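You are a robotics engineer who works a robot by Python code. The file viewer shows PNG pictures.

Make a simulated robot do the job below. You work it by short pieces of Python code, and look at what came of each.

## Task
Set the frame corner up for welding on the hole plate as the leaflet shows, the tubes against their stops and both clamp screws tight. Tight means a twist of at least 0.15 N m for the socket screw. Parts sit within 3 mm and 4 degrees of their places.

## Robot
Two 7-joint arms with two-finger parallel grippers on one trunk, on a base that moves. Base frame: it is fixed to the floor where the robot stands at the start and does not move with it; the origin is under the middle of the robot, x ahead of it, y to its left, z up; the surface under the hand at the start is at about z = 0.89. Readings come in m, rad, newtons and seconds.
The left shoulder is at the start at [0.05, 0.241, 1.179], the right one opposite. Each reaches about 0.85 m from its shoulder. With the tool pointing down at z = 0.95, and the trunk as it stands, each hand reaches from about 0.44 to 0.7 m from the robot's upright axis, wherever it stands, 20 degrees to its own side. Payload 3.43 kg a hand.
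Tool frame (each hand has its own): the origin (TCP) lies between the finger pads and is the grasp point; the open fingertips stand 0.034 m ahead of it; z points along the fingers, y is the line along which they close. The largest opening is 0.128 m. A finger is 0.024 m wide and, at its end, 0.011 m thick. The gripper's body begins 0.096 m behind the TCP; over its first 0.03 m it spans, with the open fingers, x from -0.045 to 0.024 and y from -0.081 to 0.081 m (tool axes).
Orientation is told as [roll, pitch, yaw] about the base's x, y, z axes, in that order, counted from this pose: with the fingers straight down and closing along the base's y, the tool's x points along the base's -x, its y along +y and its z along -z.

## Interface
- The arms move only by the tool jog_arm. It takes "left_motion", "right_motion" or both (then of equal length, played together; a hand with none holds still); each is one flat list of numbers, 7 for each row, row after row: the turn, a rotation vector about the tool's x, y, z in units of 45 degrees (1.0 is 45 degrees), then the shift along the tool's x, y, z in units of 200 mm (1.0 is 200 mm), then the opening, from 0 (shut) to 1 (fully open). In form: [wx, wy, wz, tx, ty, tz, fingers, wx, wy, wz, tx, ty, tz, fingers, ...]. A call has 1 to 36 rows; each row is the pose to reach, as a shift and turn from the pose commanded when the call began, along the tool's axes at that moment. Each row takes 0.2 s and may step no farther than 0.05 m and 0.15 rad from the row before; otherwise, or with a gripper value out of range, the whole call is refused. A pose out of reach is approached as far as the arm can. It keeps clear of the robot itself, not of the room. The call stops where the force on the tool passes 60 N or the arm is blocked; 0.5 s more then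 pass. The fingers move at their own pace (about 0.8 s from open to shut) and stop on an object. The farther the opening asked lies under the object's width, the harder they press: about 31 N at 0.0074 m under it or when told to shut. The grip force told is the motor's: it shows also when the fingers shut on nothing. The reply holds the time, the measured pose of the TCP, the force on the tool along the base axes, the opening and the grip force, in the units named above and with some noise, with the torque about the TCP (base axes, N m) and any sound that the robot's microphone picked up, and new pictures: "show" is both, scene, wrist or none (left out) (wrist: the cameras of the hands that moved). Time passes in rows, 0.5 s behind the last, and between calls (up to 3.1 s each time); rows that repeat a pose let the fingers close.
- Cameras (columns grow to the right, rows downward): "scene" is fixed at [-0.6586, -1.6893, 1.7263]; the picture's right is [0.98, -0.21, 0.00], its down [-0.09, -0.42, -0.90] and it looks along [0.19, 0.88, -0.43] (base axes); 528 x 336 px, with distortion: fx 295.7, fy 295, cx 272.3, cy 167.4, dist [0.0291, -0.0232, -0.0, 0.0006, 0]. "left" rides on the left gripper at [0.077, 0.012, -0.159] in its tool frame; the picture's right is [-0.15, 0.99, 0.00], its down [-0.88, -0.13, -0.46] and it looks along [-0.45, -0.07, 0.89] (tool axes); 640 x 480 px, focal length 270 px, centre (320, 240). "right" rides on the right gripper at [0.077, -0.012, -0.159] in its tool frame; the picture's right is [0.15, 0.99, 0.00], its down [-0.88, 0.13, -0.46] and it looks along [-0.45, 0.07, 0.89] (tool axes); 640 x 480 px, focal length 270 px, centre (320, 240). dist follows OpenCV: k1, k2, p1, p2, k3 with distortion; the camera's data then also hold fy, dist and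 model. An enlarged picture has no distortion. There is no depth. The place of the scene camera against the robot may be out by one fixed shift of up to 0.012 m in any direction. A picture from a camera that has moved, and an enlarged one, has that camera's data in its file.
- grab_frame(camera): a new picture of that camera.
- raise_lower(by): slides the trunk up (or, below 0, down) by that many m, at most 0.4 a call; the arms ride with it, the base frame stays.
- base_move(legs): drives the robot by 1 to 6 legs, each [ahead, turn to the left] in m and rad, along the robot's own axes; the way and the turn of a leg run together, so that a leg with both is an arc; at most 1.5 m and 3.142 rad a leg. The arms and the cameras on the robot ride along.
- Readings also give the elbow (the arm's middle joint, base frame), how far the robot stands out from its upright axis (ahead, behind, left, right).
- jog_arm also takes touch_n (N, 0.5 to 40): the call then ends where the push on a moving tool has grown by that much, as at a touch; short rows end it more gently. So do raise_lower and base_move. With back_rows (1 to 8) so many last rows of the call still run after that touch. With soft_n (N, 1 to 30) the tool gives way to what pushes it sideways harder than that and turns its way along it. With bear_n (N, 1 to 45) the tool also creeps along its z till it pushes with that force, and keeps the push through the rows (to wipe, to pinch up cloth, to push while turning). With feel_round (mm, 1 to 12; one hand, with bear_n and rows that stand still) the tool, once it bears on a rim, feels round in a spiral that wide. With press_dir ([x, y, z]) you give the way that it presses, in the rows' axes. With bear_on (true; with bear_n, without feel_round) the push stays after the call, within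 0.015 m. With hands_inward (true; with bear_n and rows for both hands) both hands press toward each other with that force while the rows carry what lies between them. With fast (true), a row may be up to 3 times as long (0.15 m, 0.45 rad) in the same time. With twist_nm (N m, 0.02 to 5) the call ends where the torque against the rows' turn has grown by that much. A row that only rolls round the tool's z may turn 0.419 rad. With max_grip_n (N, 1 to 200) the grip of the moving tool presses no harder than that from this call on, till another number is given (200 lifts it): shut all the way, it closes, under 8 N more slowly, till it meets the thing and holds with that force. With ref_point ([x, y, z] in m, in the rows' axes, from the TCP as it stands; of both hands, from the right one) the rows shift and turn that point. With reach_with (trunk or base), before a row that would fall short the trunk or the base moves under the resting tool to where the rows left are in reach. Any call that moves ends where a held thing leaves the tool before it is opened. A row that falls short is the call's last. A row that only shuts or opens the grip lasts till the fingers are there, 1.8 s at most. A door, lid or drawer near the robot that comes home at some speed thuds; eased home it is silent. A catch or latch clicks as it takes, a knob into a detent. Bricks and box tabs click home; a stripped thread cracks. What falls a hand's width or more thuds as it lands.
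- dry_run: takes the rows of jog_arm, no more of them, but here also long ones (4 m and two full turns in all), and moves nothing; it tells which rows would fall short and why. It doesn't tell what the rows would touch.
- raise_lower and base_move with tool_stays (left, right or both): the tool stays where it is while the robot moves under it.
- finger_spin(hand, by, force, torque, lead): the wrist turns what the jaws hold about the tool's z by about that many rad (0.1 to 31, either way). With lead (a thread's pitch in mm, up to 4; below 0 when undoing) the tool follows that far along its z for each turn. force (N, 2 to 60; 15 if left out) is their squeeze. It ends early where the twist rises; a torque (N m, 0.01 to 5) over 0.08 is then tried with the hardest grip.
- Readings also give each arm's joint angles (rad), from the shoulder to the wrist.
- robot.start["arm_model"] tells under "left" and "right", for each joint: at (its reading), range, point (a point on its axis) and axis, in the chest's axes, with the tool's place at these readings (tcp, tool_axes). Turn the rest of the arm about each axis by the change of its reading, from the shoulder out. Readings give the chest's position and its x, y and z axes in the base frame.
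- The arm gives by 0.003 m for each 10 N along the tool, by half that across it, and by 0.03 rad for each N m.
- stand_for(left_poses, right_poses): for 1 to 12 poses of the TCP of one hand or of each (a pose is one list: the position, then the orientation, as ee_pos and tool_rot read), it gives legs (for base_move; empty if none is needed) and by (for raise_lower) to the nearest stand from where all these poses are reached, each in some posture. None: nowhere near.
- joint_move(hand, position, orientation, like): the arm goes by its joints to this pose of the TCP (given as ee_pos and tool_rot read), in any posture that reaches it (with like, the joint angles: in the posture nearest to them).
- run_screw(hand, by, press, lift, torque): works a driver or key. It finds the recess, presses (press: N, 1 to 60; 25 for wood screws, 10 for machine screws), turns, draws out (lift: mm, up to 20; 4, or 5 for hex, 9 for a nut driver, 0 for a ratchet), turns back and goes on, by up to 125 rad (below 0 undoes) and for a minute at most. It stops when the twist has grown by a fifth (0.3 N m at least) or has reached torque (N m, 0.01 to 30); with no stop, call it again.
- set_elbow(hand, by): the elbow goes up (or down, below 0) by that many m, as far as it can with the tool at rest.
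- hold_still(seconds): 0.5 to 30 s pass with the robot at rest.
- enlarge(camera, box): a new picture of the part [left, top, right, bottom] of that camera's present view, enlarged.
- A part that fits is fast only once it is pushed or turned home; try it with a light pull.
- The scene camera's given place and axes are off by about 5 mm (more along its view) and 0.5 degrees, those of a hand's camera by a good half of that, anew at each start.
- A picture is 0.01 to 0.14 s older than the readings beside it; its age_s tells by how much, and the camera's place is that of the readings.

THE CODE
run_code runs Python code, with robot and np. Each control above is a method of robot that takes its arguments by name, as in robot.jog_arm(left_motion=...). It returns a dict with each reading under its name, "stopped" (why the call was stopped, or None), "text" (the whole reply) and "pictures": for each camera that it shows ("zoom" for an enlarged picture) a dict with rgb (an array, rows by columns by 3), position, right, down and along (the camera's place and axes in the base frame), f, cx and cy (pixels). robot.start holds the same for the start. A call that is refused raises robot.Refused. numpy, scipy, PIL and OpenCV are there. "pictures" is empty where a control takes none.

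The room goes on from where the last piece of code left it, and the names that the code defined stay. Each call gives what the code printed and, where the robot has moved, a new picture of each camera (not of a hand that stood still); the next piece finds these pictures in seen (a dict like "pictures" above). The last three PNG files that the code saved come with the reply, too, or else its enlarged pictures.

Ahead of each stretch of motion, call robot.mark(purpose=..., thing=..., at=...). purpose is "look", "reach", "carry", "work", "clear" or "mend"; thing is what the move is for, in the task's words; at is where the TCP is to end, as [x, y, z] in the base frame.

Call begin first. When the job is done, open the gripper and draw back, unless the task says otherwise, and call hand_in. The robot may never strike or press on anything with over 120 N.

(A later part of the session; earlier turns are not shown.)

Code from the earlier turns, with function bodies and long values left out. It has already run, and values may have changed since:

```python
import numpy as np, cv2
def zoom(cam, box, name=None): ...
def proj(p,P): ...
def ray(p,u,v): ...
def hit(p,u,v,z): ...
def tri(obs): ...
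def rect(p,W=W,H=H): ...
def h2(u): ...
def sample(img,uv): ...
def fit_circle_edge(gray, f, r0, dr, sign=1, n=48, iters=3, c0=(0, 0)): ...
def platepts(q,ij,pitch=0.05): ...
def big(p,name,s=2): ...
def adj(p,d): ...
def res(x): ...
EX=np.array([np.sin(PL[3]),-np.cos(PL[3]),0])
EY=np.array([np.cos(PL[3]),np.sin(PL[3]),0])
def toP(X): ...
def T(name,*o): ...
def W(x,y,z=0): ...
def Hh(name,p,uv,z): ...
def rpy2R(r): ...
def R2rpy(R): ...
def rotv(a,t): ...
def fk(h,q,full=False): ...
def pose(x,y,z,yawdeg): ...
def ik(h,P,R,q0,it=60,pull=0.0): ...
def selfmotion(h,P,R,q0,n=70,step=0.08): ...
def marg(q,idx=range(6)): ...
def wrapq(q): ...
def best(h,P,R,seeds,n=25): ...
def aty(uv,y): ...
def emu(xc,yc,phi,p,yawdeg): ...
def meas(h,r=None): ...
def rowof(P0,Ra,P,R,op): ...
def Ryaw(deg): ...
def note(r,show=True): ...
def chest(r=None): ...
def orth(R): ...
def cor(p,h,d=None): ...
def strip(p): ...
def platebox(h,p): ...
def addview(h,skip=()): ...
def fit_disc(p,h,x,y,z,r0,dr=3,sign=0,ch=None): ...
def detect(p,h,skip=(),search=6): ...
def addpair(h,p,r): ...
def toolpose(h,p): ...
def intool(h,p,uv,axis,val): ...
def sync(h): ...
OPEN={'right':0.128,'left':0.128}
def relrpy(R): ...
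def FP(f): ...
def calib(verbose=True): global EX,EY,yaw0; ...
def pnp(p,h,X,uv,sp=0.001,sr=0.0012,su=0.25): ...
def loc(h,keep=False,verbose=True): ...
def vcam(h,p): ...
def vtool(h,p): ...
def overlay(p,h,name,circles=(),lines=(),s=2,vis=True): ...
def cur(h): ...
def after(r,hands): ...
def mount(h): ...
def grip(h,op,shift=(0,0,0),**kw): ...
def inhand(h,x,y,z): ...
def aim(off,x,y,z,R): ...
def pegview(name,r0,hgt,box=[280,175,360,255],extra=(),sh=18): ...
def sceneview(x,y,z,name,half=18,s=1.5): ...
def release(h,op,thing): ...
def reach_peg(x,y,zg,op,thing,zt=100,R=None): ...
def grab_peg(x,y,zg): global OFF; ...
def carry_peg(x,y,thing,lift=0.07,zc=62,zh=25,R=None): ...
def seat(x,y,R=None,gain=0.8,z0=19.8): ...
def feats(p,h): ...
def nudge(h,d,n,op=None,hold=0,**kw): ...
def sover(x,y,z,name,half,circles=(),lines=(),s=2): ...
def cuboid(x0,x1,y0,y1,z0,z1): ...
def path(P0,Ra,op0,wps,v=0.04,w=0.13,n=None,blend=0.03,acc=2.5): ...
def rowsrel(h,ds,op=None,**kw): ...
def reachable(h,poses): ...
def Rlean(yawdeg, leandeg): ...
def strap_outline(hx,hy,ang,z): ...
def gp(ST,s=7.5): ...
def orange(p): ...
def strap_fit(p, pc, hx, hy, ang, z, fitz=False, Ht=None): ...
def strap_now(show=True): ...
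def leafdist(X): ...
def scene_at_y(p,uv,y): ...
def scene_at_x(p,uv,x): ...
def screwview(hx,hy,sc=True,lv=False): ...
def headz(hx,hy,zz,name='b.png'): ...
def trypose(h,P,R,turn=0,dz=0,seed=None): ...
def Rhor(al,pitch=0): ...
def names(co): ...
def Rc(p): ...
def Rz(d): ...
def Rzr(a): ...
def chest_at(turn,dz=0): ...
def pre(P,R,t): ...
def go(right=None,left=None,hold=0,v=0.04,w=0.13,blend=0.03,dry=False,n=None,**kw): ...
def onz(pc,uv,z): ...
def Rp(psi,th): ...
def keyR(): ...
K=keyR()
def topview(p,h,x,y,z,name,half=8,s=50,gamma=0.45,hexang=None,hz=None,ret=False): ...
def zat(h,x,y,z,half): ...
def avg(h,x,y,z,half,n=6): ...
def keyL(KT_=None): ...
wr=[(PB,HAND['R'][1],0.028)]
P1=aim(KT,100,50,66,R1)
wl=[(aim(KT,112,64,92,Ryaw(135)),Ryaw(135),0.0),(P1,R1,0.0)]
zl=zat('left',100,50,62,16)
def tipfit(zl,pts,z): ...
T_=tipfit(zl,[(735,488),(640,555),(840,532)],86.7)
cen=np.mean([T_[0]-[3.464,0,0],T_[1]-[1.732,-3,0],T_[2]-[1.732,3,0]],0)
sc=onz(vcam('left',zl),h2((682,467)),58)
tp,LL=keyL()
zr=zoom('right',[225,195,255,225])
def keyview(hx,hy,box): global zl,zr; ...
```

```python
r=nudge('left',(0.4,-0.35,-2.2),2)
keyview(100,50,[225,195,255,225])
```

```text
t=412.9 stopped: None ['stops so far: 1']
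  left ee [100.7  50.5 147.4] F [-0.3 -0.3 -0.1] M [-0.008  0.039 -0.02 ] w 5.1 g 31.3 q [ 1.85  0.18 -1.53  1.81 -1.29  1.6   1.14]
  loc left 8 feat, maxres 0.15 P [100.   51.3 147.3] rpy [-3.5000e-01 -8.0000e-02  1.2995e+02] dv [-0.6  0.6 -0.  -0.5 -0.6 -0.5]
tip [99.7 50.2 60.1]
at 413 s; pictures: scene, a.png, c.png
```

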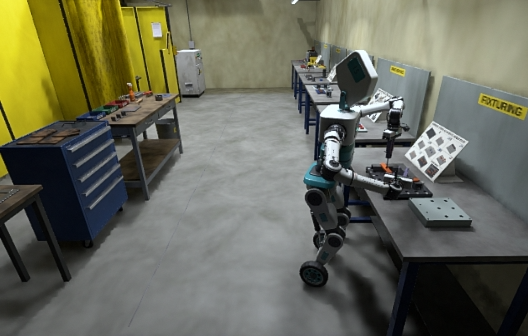

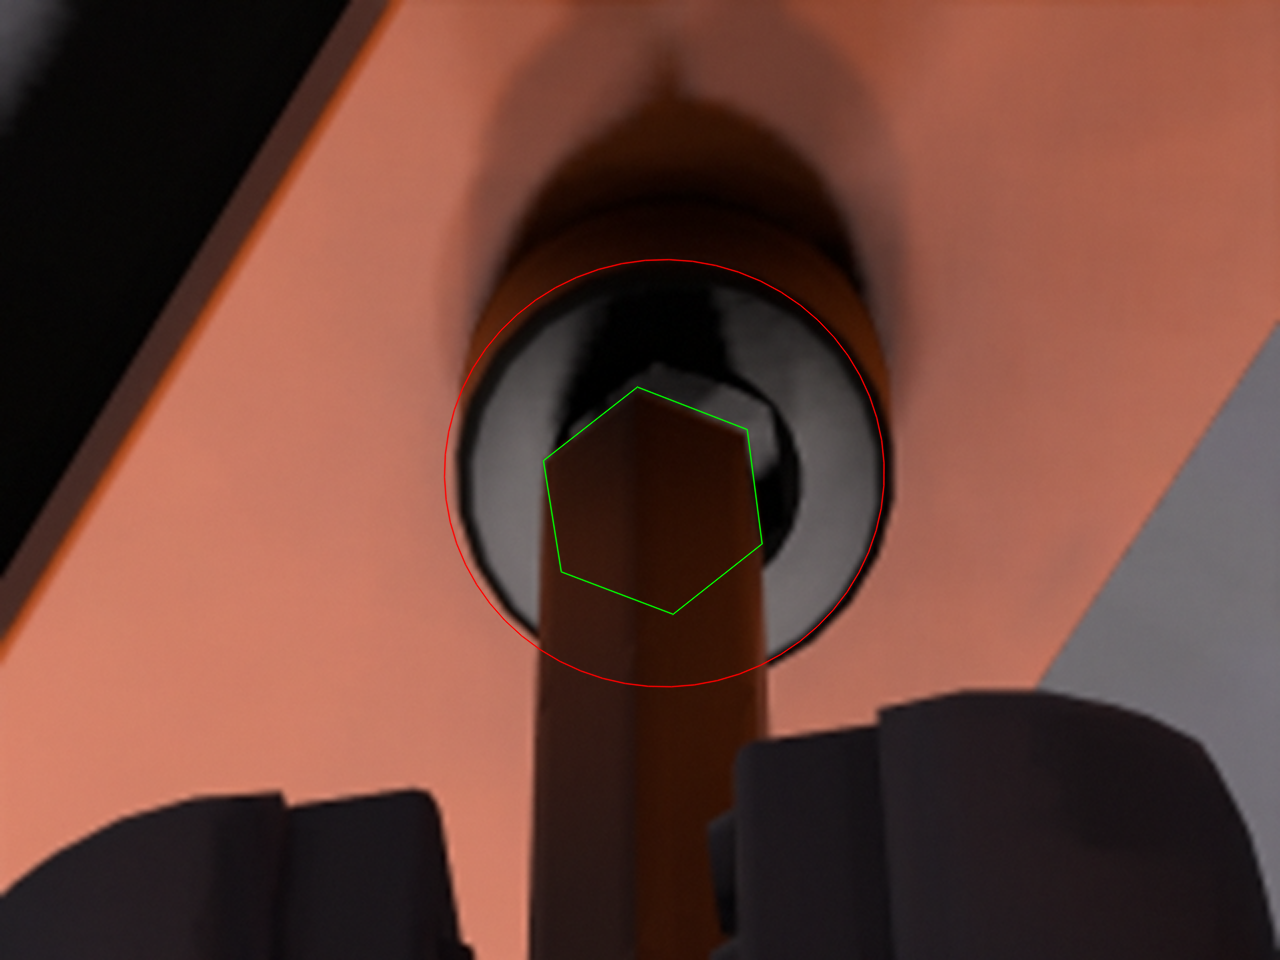

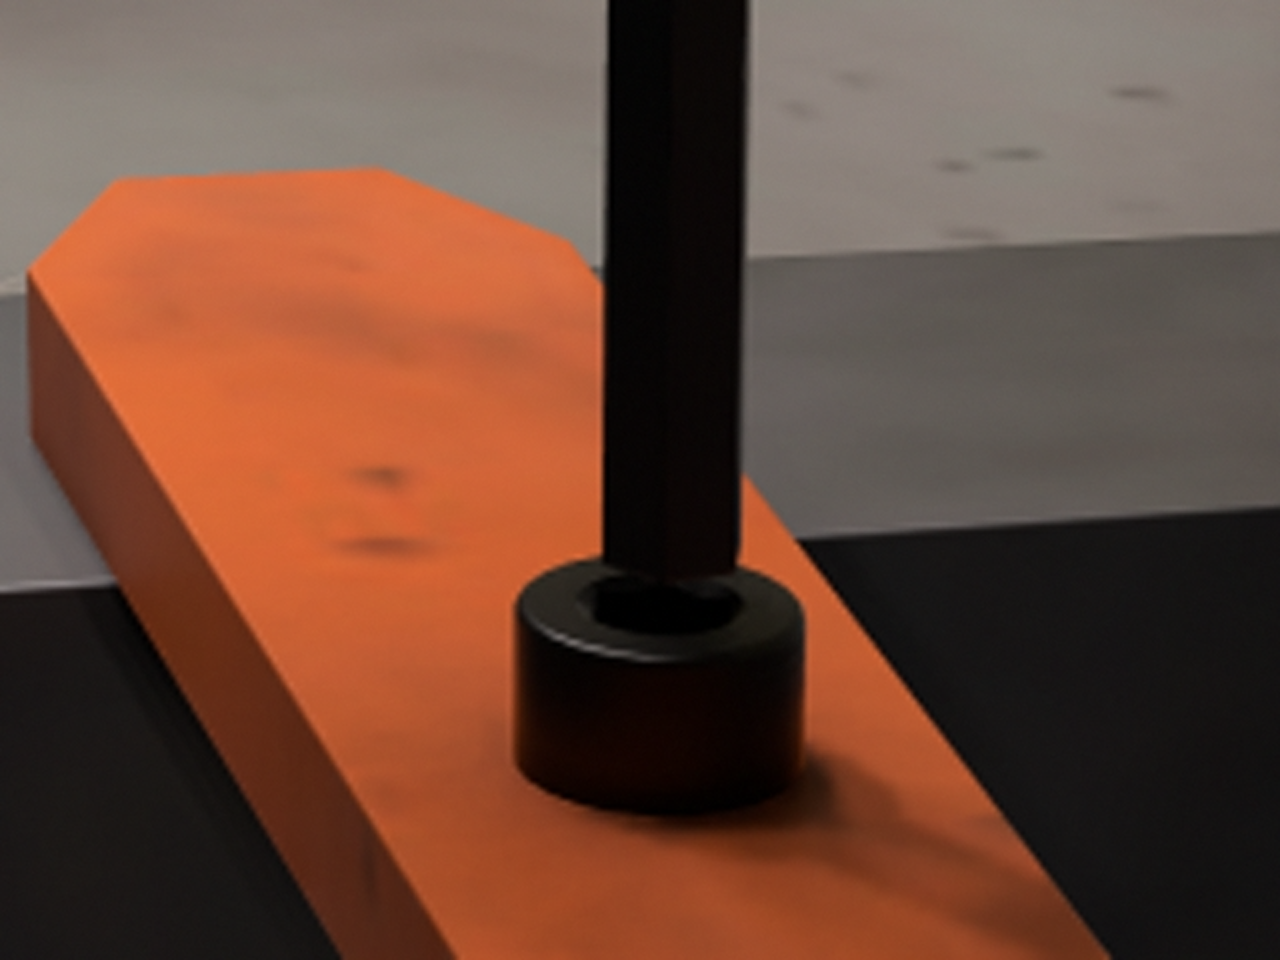

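```python
s=(0.4,-0.55)
r=rowsrel('left',[(*s,-0.4),(*s,-1.0),(*s,-1.8),(*s,-2.6),(*s,-3.4),(*s,-4.2),(*s,-5.0),(*s,-5.8),(*s,-6.6),(*s,-7.4)],touch_n=3)
keyview(100,50,[225,195,255,225])
```

```text
t=414.8 stopped: stopped in row 7 (left hand): the force on the tool changed by as much as was asked; the commanded pose now lies on the row's line, as far along as the tool got ['stops so far: 1', "stopped in row 7 (left hand): the force on the tool changed by as much as was asked; the commanded pose now lies on the row's line, as far along as the tool got"]
  left ee [100.9  51.3 145.5] F [0.3 0.5 0.1] M [ 0.002 -0.01   0.   ] w 5.1 g 31.2 q [ 1.84  0.18 -1.53  1.8  -1.29  1.59  1.14]
  loc left 8 feat, maxres 0.17 P [100.9  52.1 145.3] rpy [-3.9000e-01 -8.0000e-02  1.2994e+02] dv [ 0.4  0.6 -0.1 -0.5  0.1 -0.9]
tip [100.6  51.   58.1]
at 415 s; pictures: scene, a.png, c.png
```

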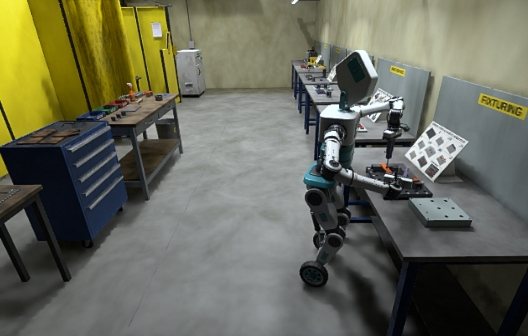

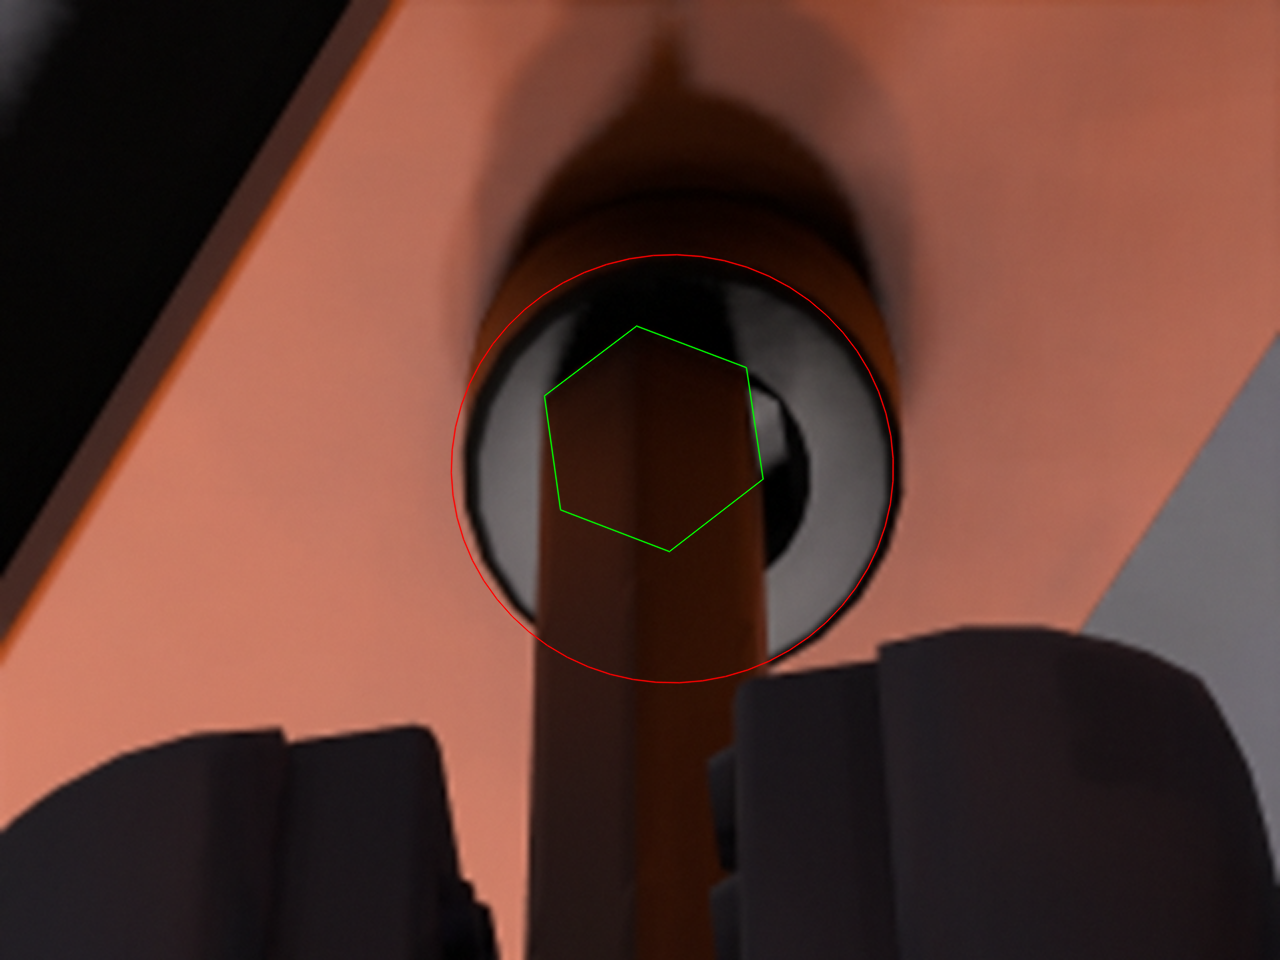

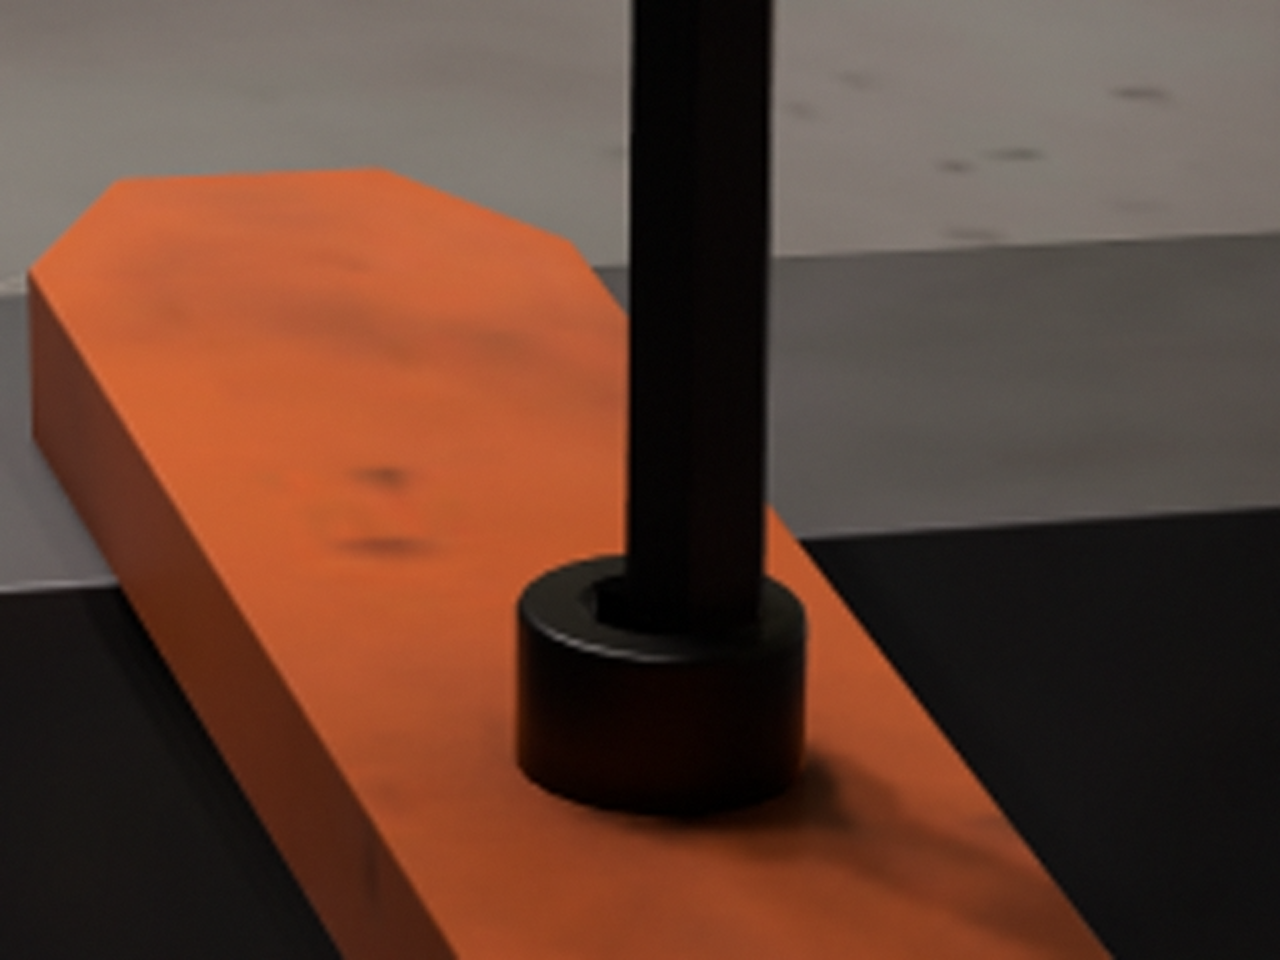

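```python
r=nudge('left',(-0.2,-1.3,0.0),2,hold=1)
keyview(100,50,[225,195,255,225])
```

```text
t=415.5 stopped: None ['stops so far: 1']
  left ee [101.   50.1 146.7] F [-0.3  0.1  0.8] M [-0.014  0.017  0.   ] w 5.1 g 30.9 q [ 1.84  0.18 -1.53  1.81 -1.29  1.59  1.14]
  loc left 8 feat, maxres 0.18 P [100.8  50.9 145.1] rpy [-4.1000e-01 -6.0000e-02  1.2998e+02] dv [ 0.3  0.3 -0.6 -0.1 -1.   1.7]
tip [100.5  49.8  57.9]
at 416 s; pictures: scene, a.png, c.png
```

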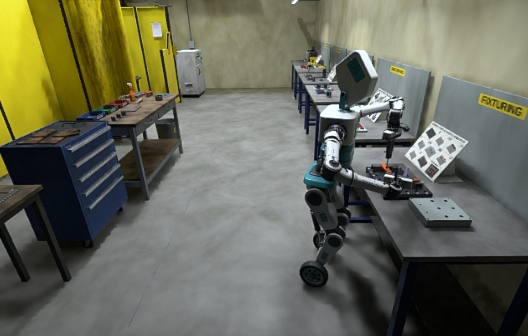

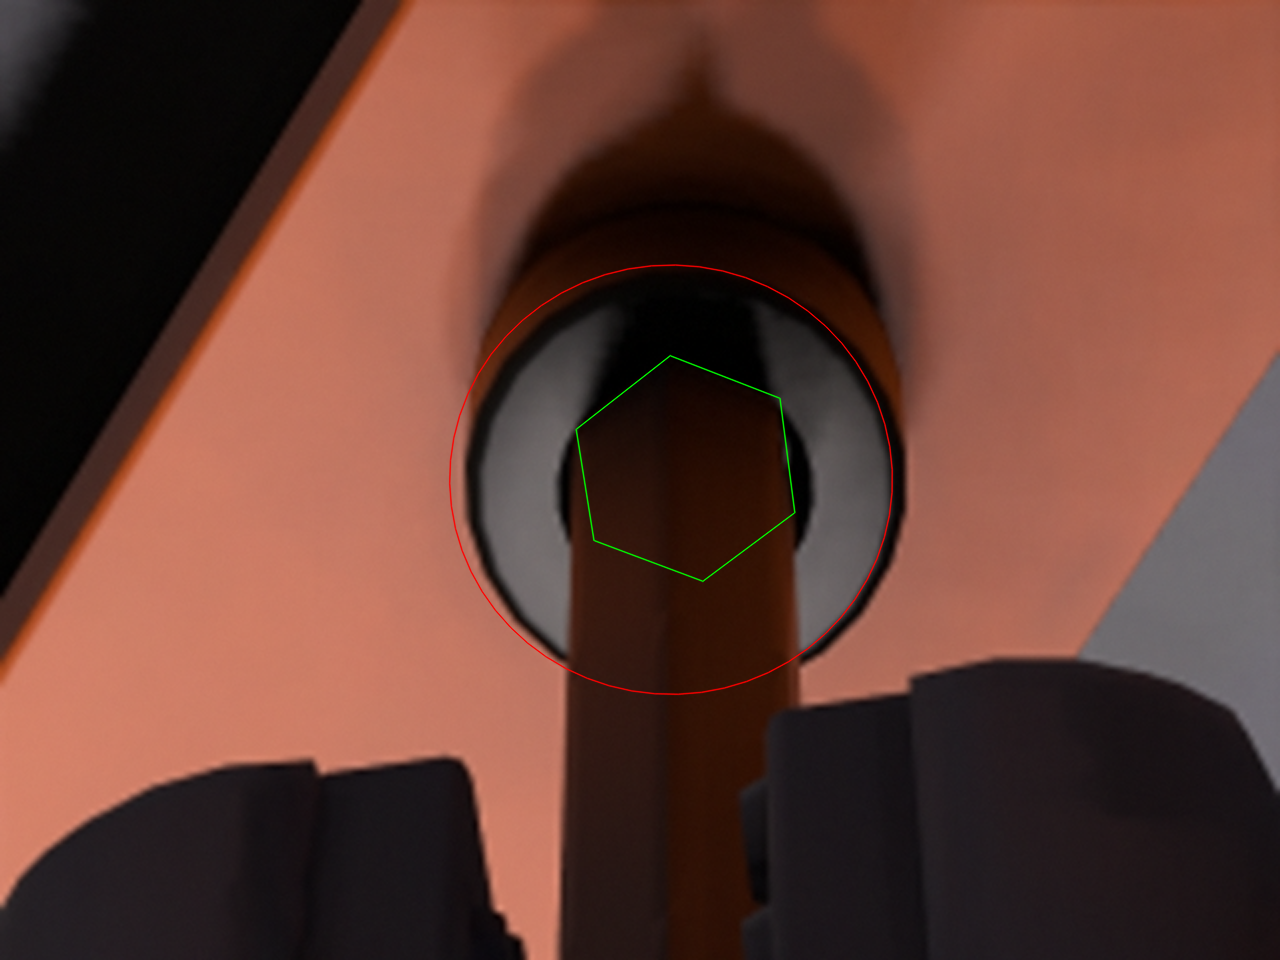

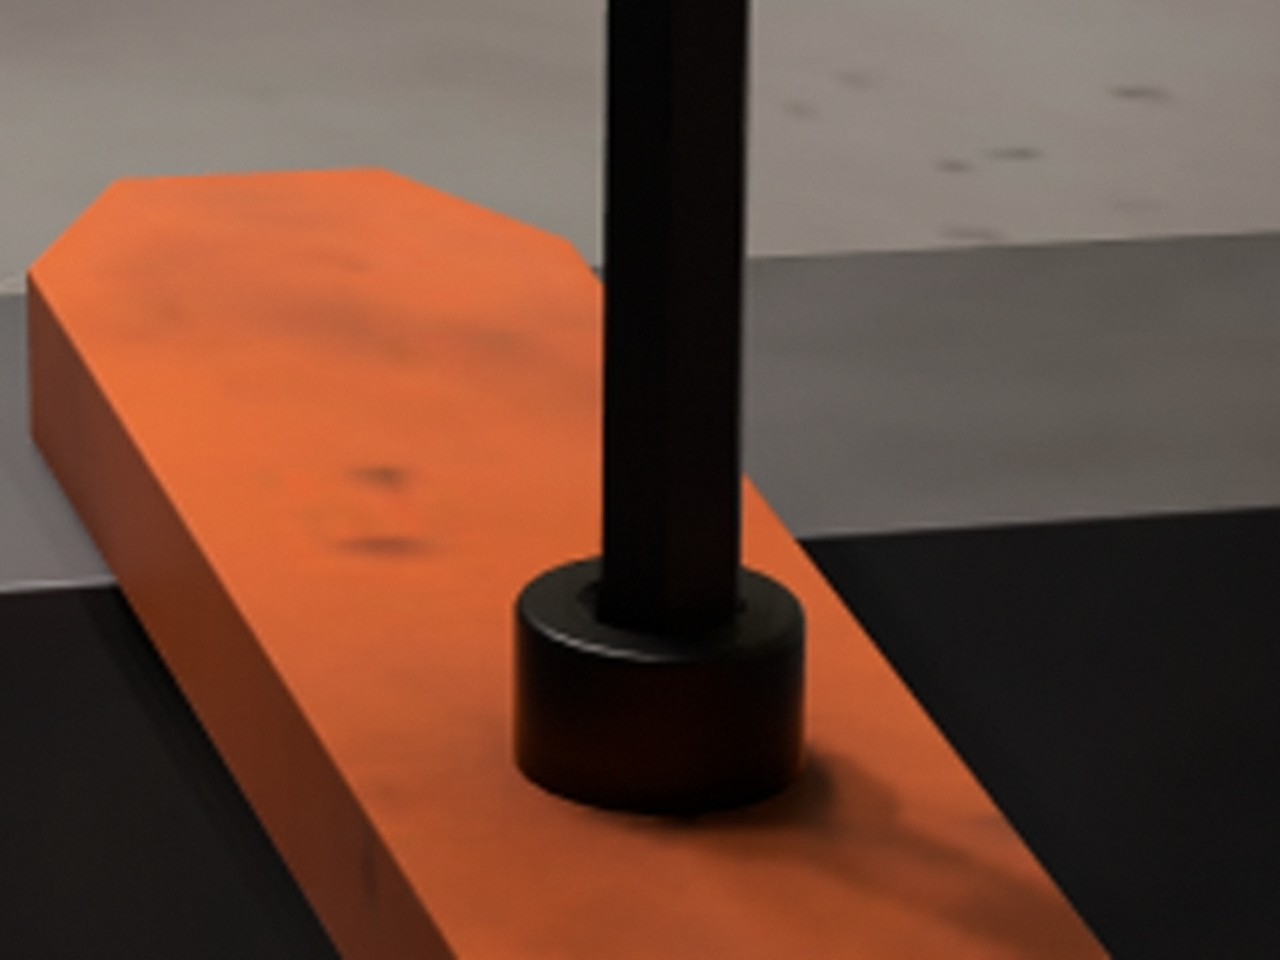

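```python
s=(-0.4,-0.45)
r=rowsrel('left',[(*s,0),(*s,-0.6),(*s,-1.3),(*s,-2.0),(*s,-2.8),(*s,-3.6),(*s,-4.4),(*s,-5.2),(*s,-6.0),(*s,-6.8)],touch_n=4)
keyview(100,50,[225,195,255,225])
```

```text
t=418.2 stopped: stopped in row 10 (left hand): the force on the tool changed by as much as was asked; the commanded pose now lies on the row's line, as far along as the tool got ['stops so far: 1', "stopped in row 10 (left hand): the force on the tool changed by as much as was asked; the commanded pose now lies on the row's line, as far along as the tool got"]
  left ee [101.4  49.7 141.4] F [ 0.3 -0.4  0.7] M [ 0.02   0.004 -0.03 ] w 5.1 g 31.1 q [ 1.84  0.18 -1.54  1.82 -1.3   1.58  1.15]
  loc left 7 feat, maxres 0.12 P [100.2  50.2 140.5] rpy [ -0.55   0.17 129.9 ] dv [-0.5  0.1 -1.   0.1 -0.6  0.1]
tip [100.1  49.6  53.2]
at 418 s; pictures: scene, left, a.png, c.png
```

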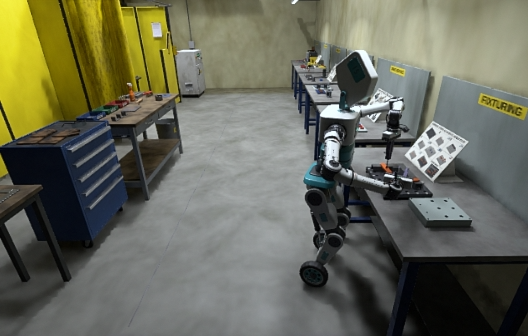

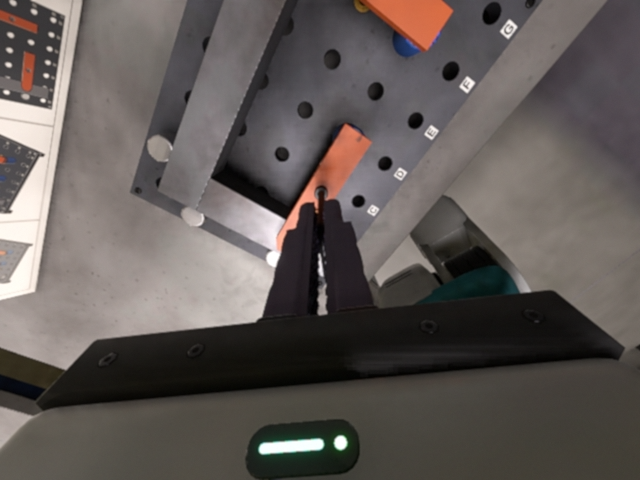

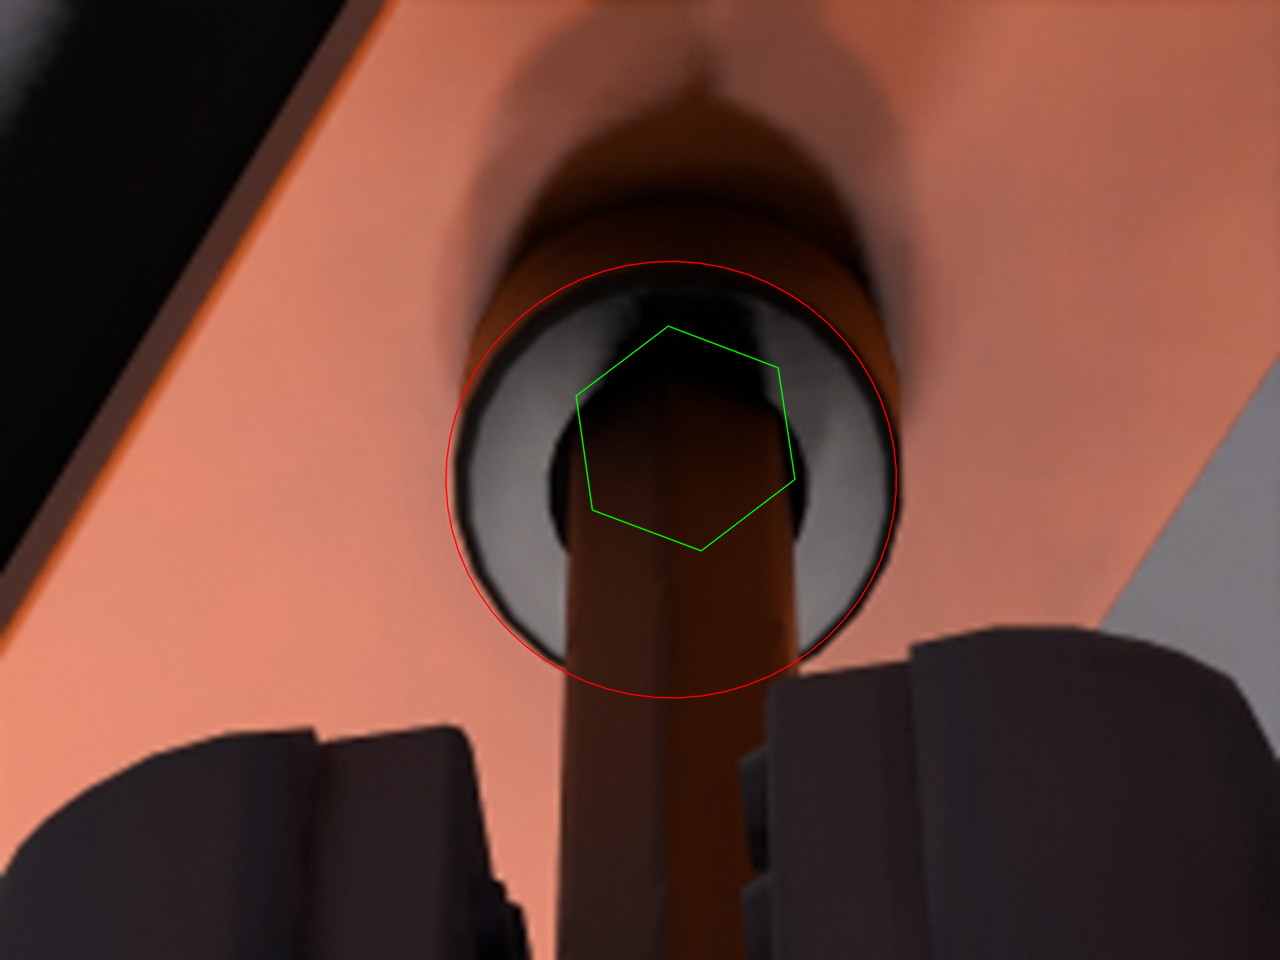

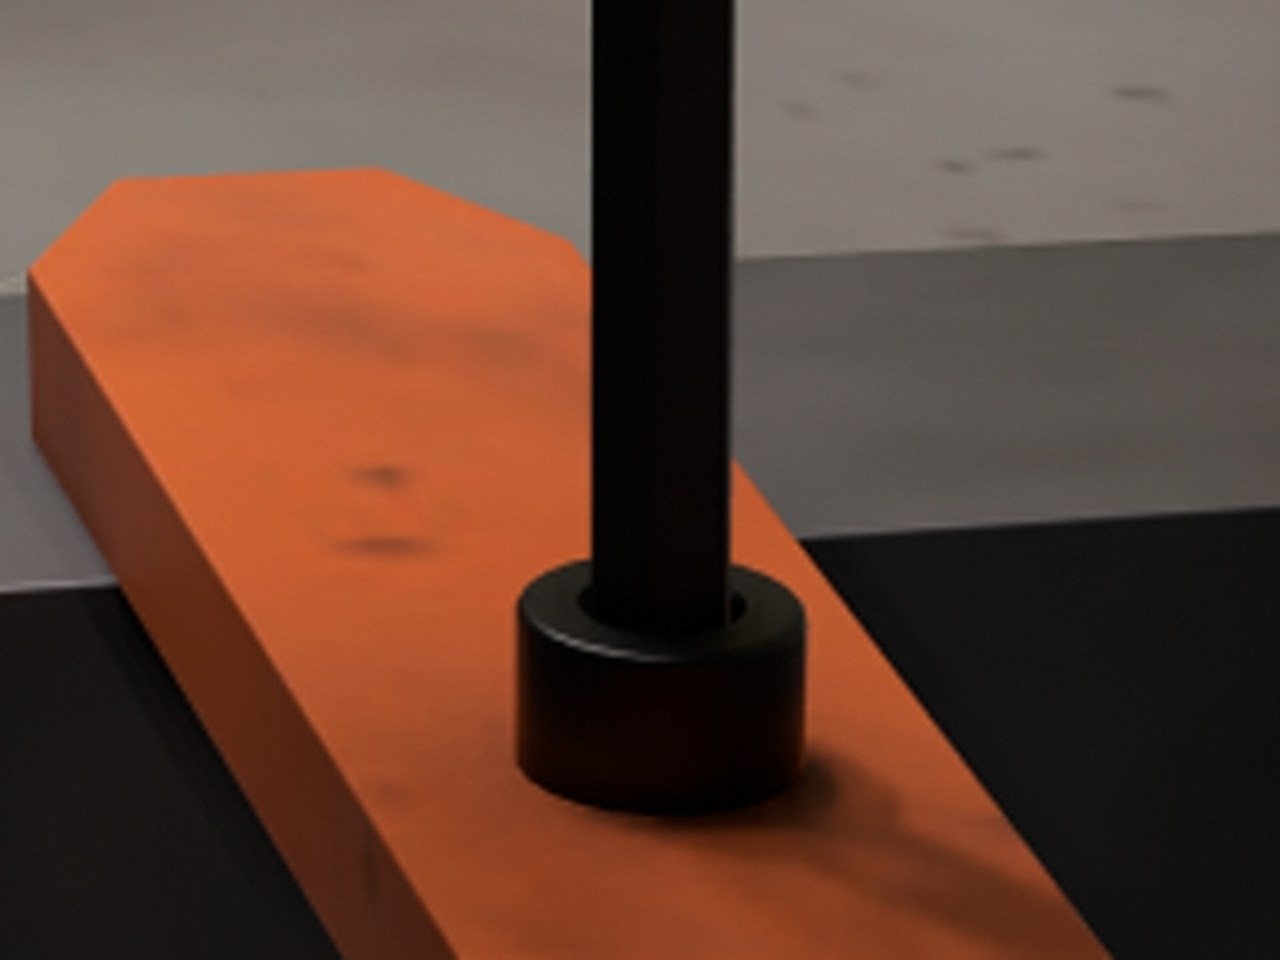

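```python
def roll(h,tot,step,**kw):
    n=int(round(abs(tot)/step)); rows=[]
    for k in range(1,n+1): rows+=[0,0,float(tot*k/n/(np.pi/4)),0,0,0,OPEN[h]/0.128]
    r=robot.jog_arm(**{h+'_motion':rows},**kw); return after(r,[h])
def meanM(h,n=6):
    return np.mean([robot.hold_still(seconds=0.5)[h+'_moment'] for _ in range(n)],0)
print(robot.grab_frame(camera='left').keys())
robot.mark(purpose='work',thing='clamp screw',at=list(cur('left')[0]))
r=roll('left',0.72,0.03,twist_nm=0.24,ref_point=[-0.0011,0,0.09])
print(r['text'])
keyview(100,50,[225,195,255,225])
```

```text
dict_keys(['stopped', 'text', 'taken', 'pictures'])
t=423.2 stopped: None ['stops so far: 1']
  left ee [100.4  49.8 141.3] F [ 0.2  3.  -0.2] M [ 0.195 -0.05   0.15 ] w 5.5 g 30.4 q [ 1.78  0.17 -1.49  1.81 -1.34  1.64  0.44]
  loc left 7 feat, maxres 0.09 P [100.7  50.8 141. ] rpy [-0.22 -0.34 89.07] dv [-0.7  0.9 -1.5 -0.2  0.3 -2. ]
time_s: 423.2
left_ee_pos: [0.3559, -0.2194, 1.0359]
left_tool_rot: [-0.003, -0.006, 1.34]
left_force: [2.9, -0.8, -0.2]
left_moment: [-0.09, -0.18, 0.15]
left_width: 0.0055
left_grasp_force: 30.4
left_joint angles: [1.784, 0.173, -1.487, 1.813, -1.34, 1.642, 0.445]
left_elbow: [0.5244, 0.0234, 1.2467]
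right_ee_pos: [0.2873, -0.4546, 1.0345]
right_tool_rot: [-2.543, 1.57, 1.434]
right_force: [0.1, 0.2, -0.3]
right_moment: [0.0, -0.02, 0.04]
right_width: 0.028
right_grasp_force: 0.1
right_joint angles: [0.494, 1.361, -0.794, 1.662, -0.105, 1.192, -1.861]
right_elbow: [-0.1381, -0.5142, 1.1191]
left joints allow a turn about the tool's z of: [3.491, -3.491]
trunk travel left (down, up): [-0.352, 0.049]
robot x, y, heading: [0.0811, -0.009, -0.585]
stands out: [0.469, 0.28, 0.325, 0.6]
chest position: [0.0822, -0.0074, 1.18]
chest axes: [[0.8313, -0.5558, -0.0002], [0.5558, 0.8313, -0.0001], [0.0003, 0.0, 1.0]]
stops so far: 1
tip [99.4 49.9 53.8]
at 423 s; pictures: scene, right, left, a.png, c.png
```

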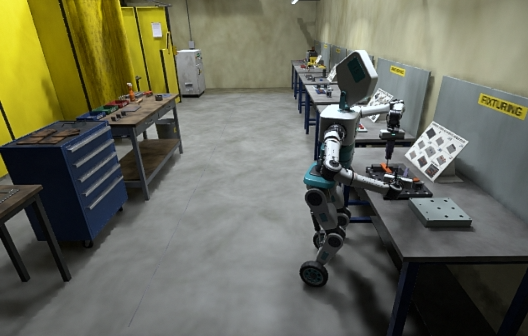

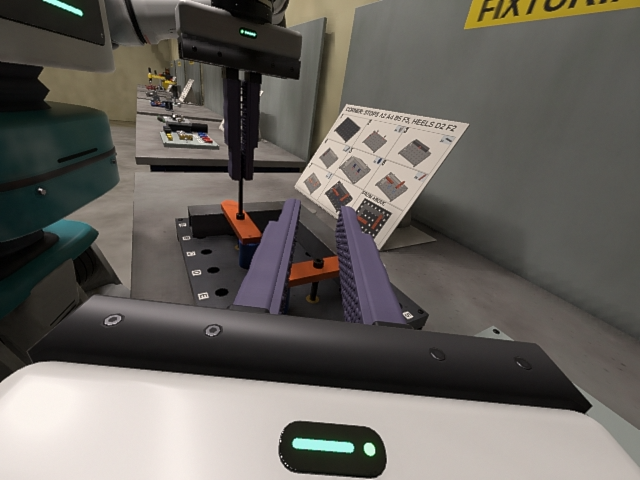

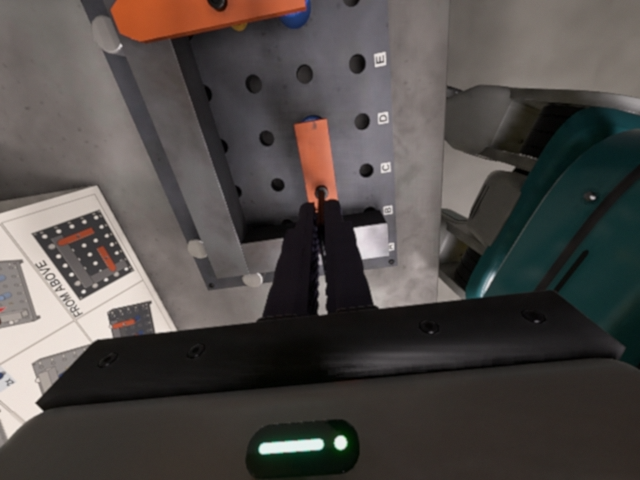

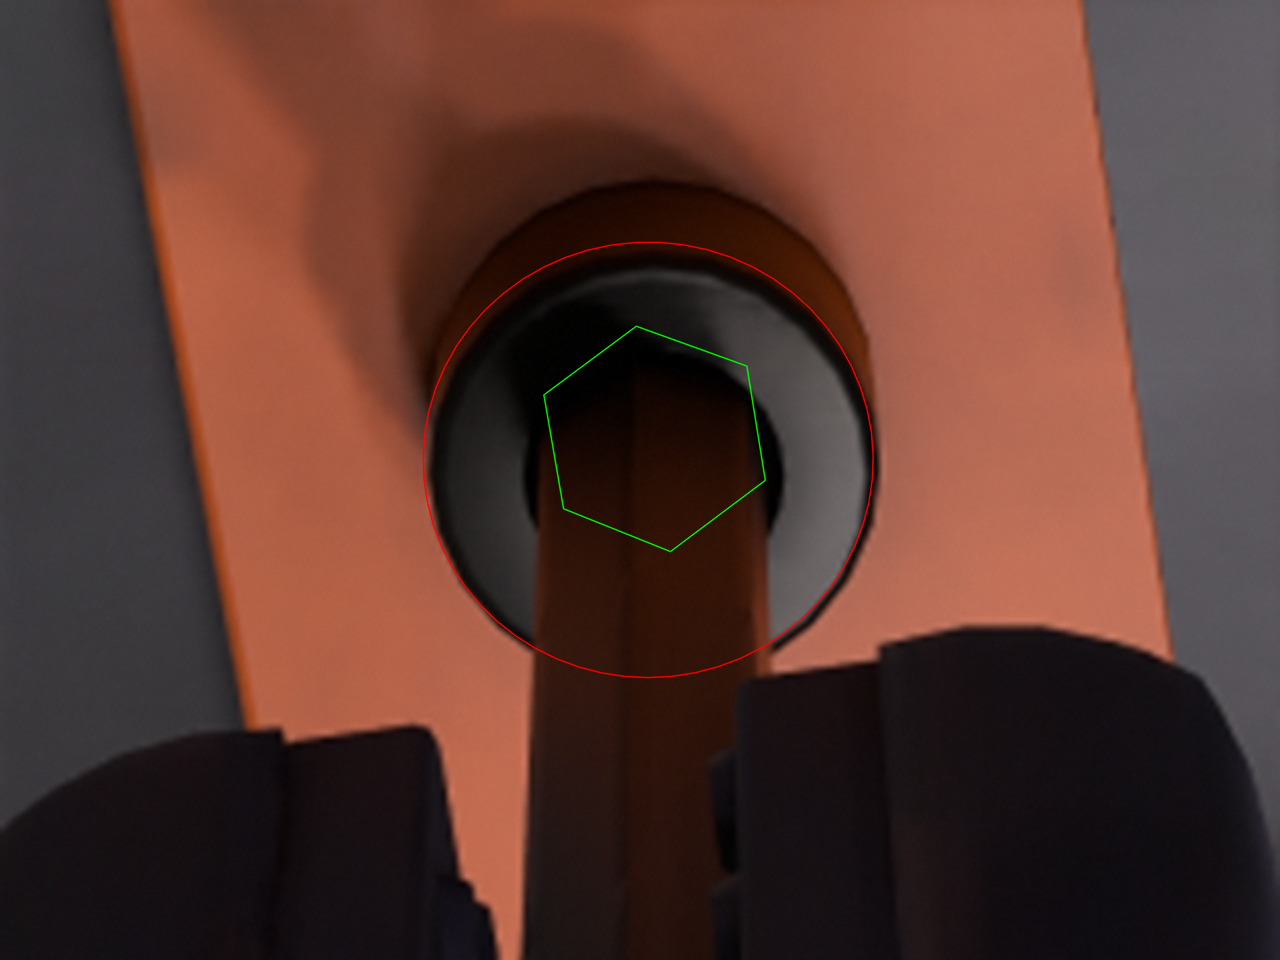

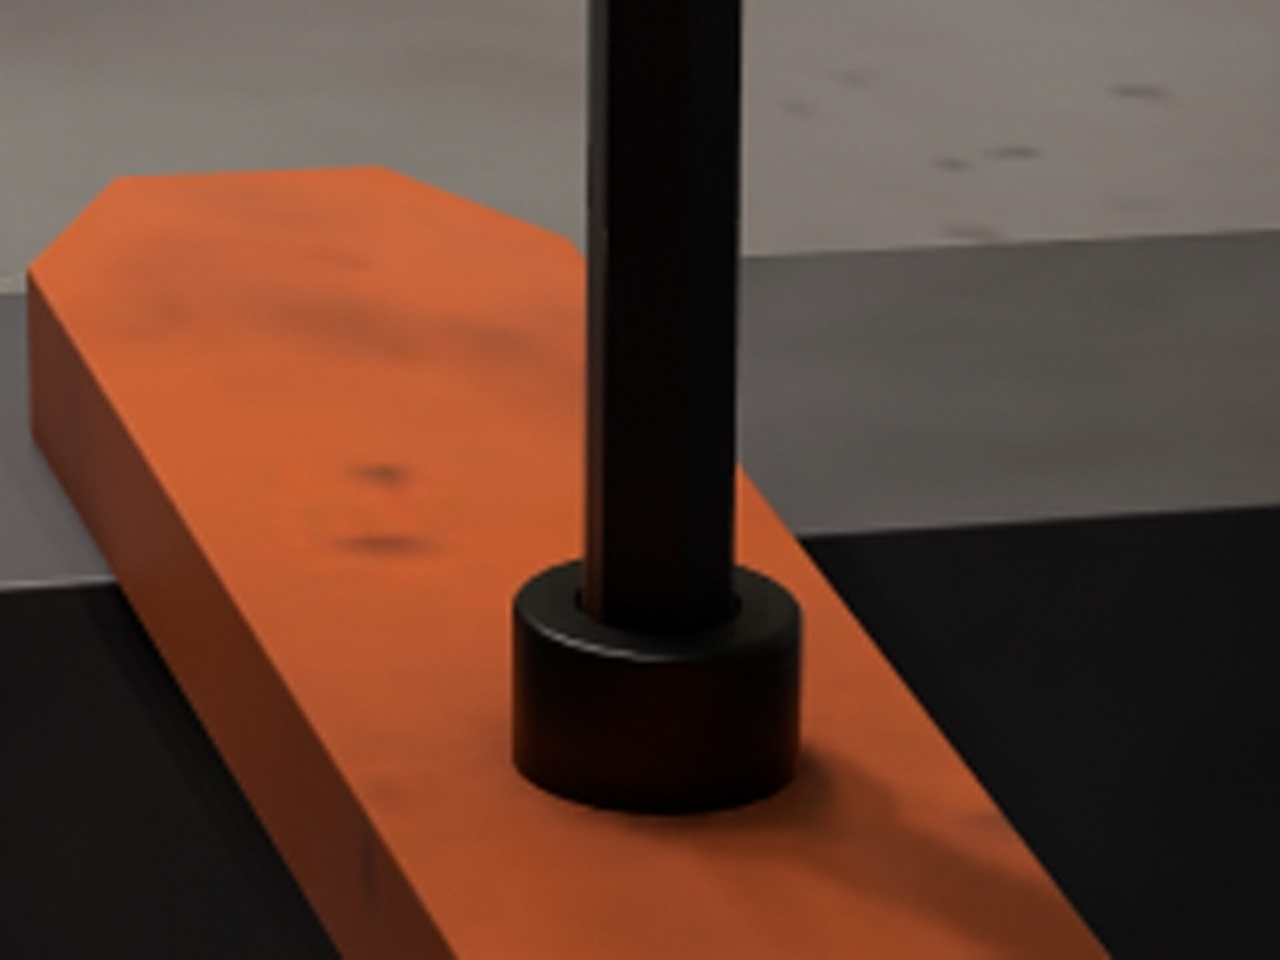

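```python
def roll2(h,tot,step,d=(0,0,0),nd=3,**kw):
    P,R=cur(h); n=int(round(abs(tot)/step)); rows=[]
    dv=R.T@(EX*d[0]+EY*d[1]+np.array([0,0,d[2]]))/1000/0.2
    for k in range(1,n+1): rows+=[0,0,float(tot*k/n/(np.pi/4)),*map(float,dv*min(1,k/nd)),OPEN[h]/0.128]
    r=robot.jog_arm(**{h+'_motion':rows},**kw); return after(r,[h])
r=roll2('left',0.6,0.04,d=(0,0.4,0),twist_nm=0.11,ref_point=[-0.0011,0,0.09])
keyview(100,50,[225,195,255,225])
```

```text
t=428.4 stopped: stopped in row 14 (left hand): the torque grew by the amount asked; the commanded pose is now the measured one ['stops so far: 1', 'stopped in row 14 (left hand): the torque grew by the amount asked; the commanded pose is now the measured one']
  left ee [100.3  48.9 140.9] F [-0.3  1.1  0.2] M [ 0.067 -0.027  0.11 ] w 5.5 g 30.7 q [ 1.75  0.18 -1.45  1.82 -1.37  1.67 -0.05]
  loc left 9 feat, maxres 0.15 P [100.9  50.3 141.1] rpy [-0.5  -0.3  59.76] dv [ 0.6  0.4 -1.9  0.4  0.9 -1.1]
tip [99.6 50.5 53.8]
at 428 s; pictures: scene, left, a.png, c.png
```

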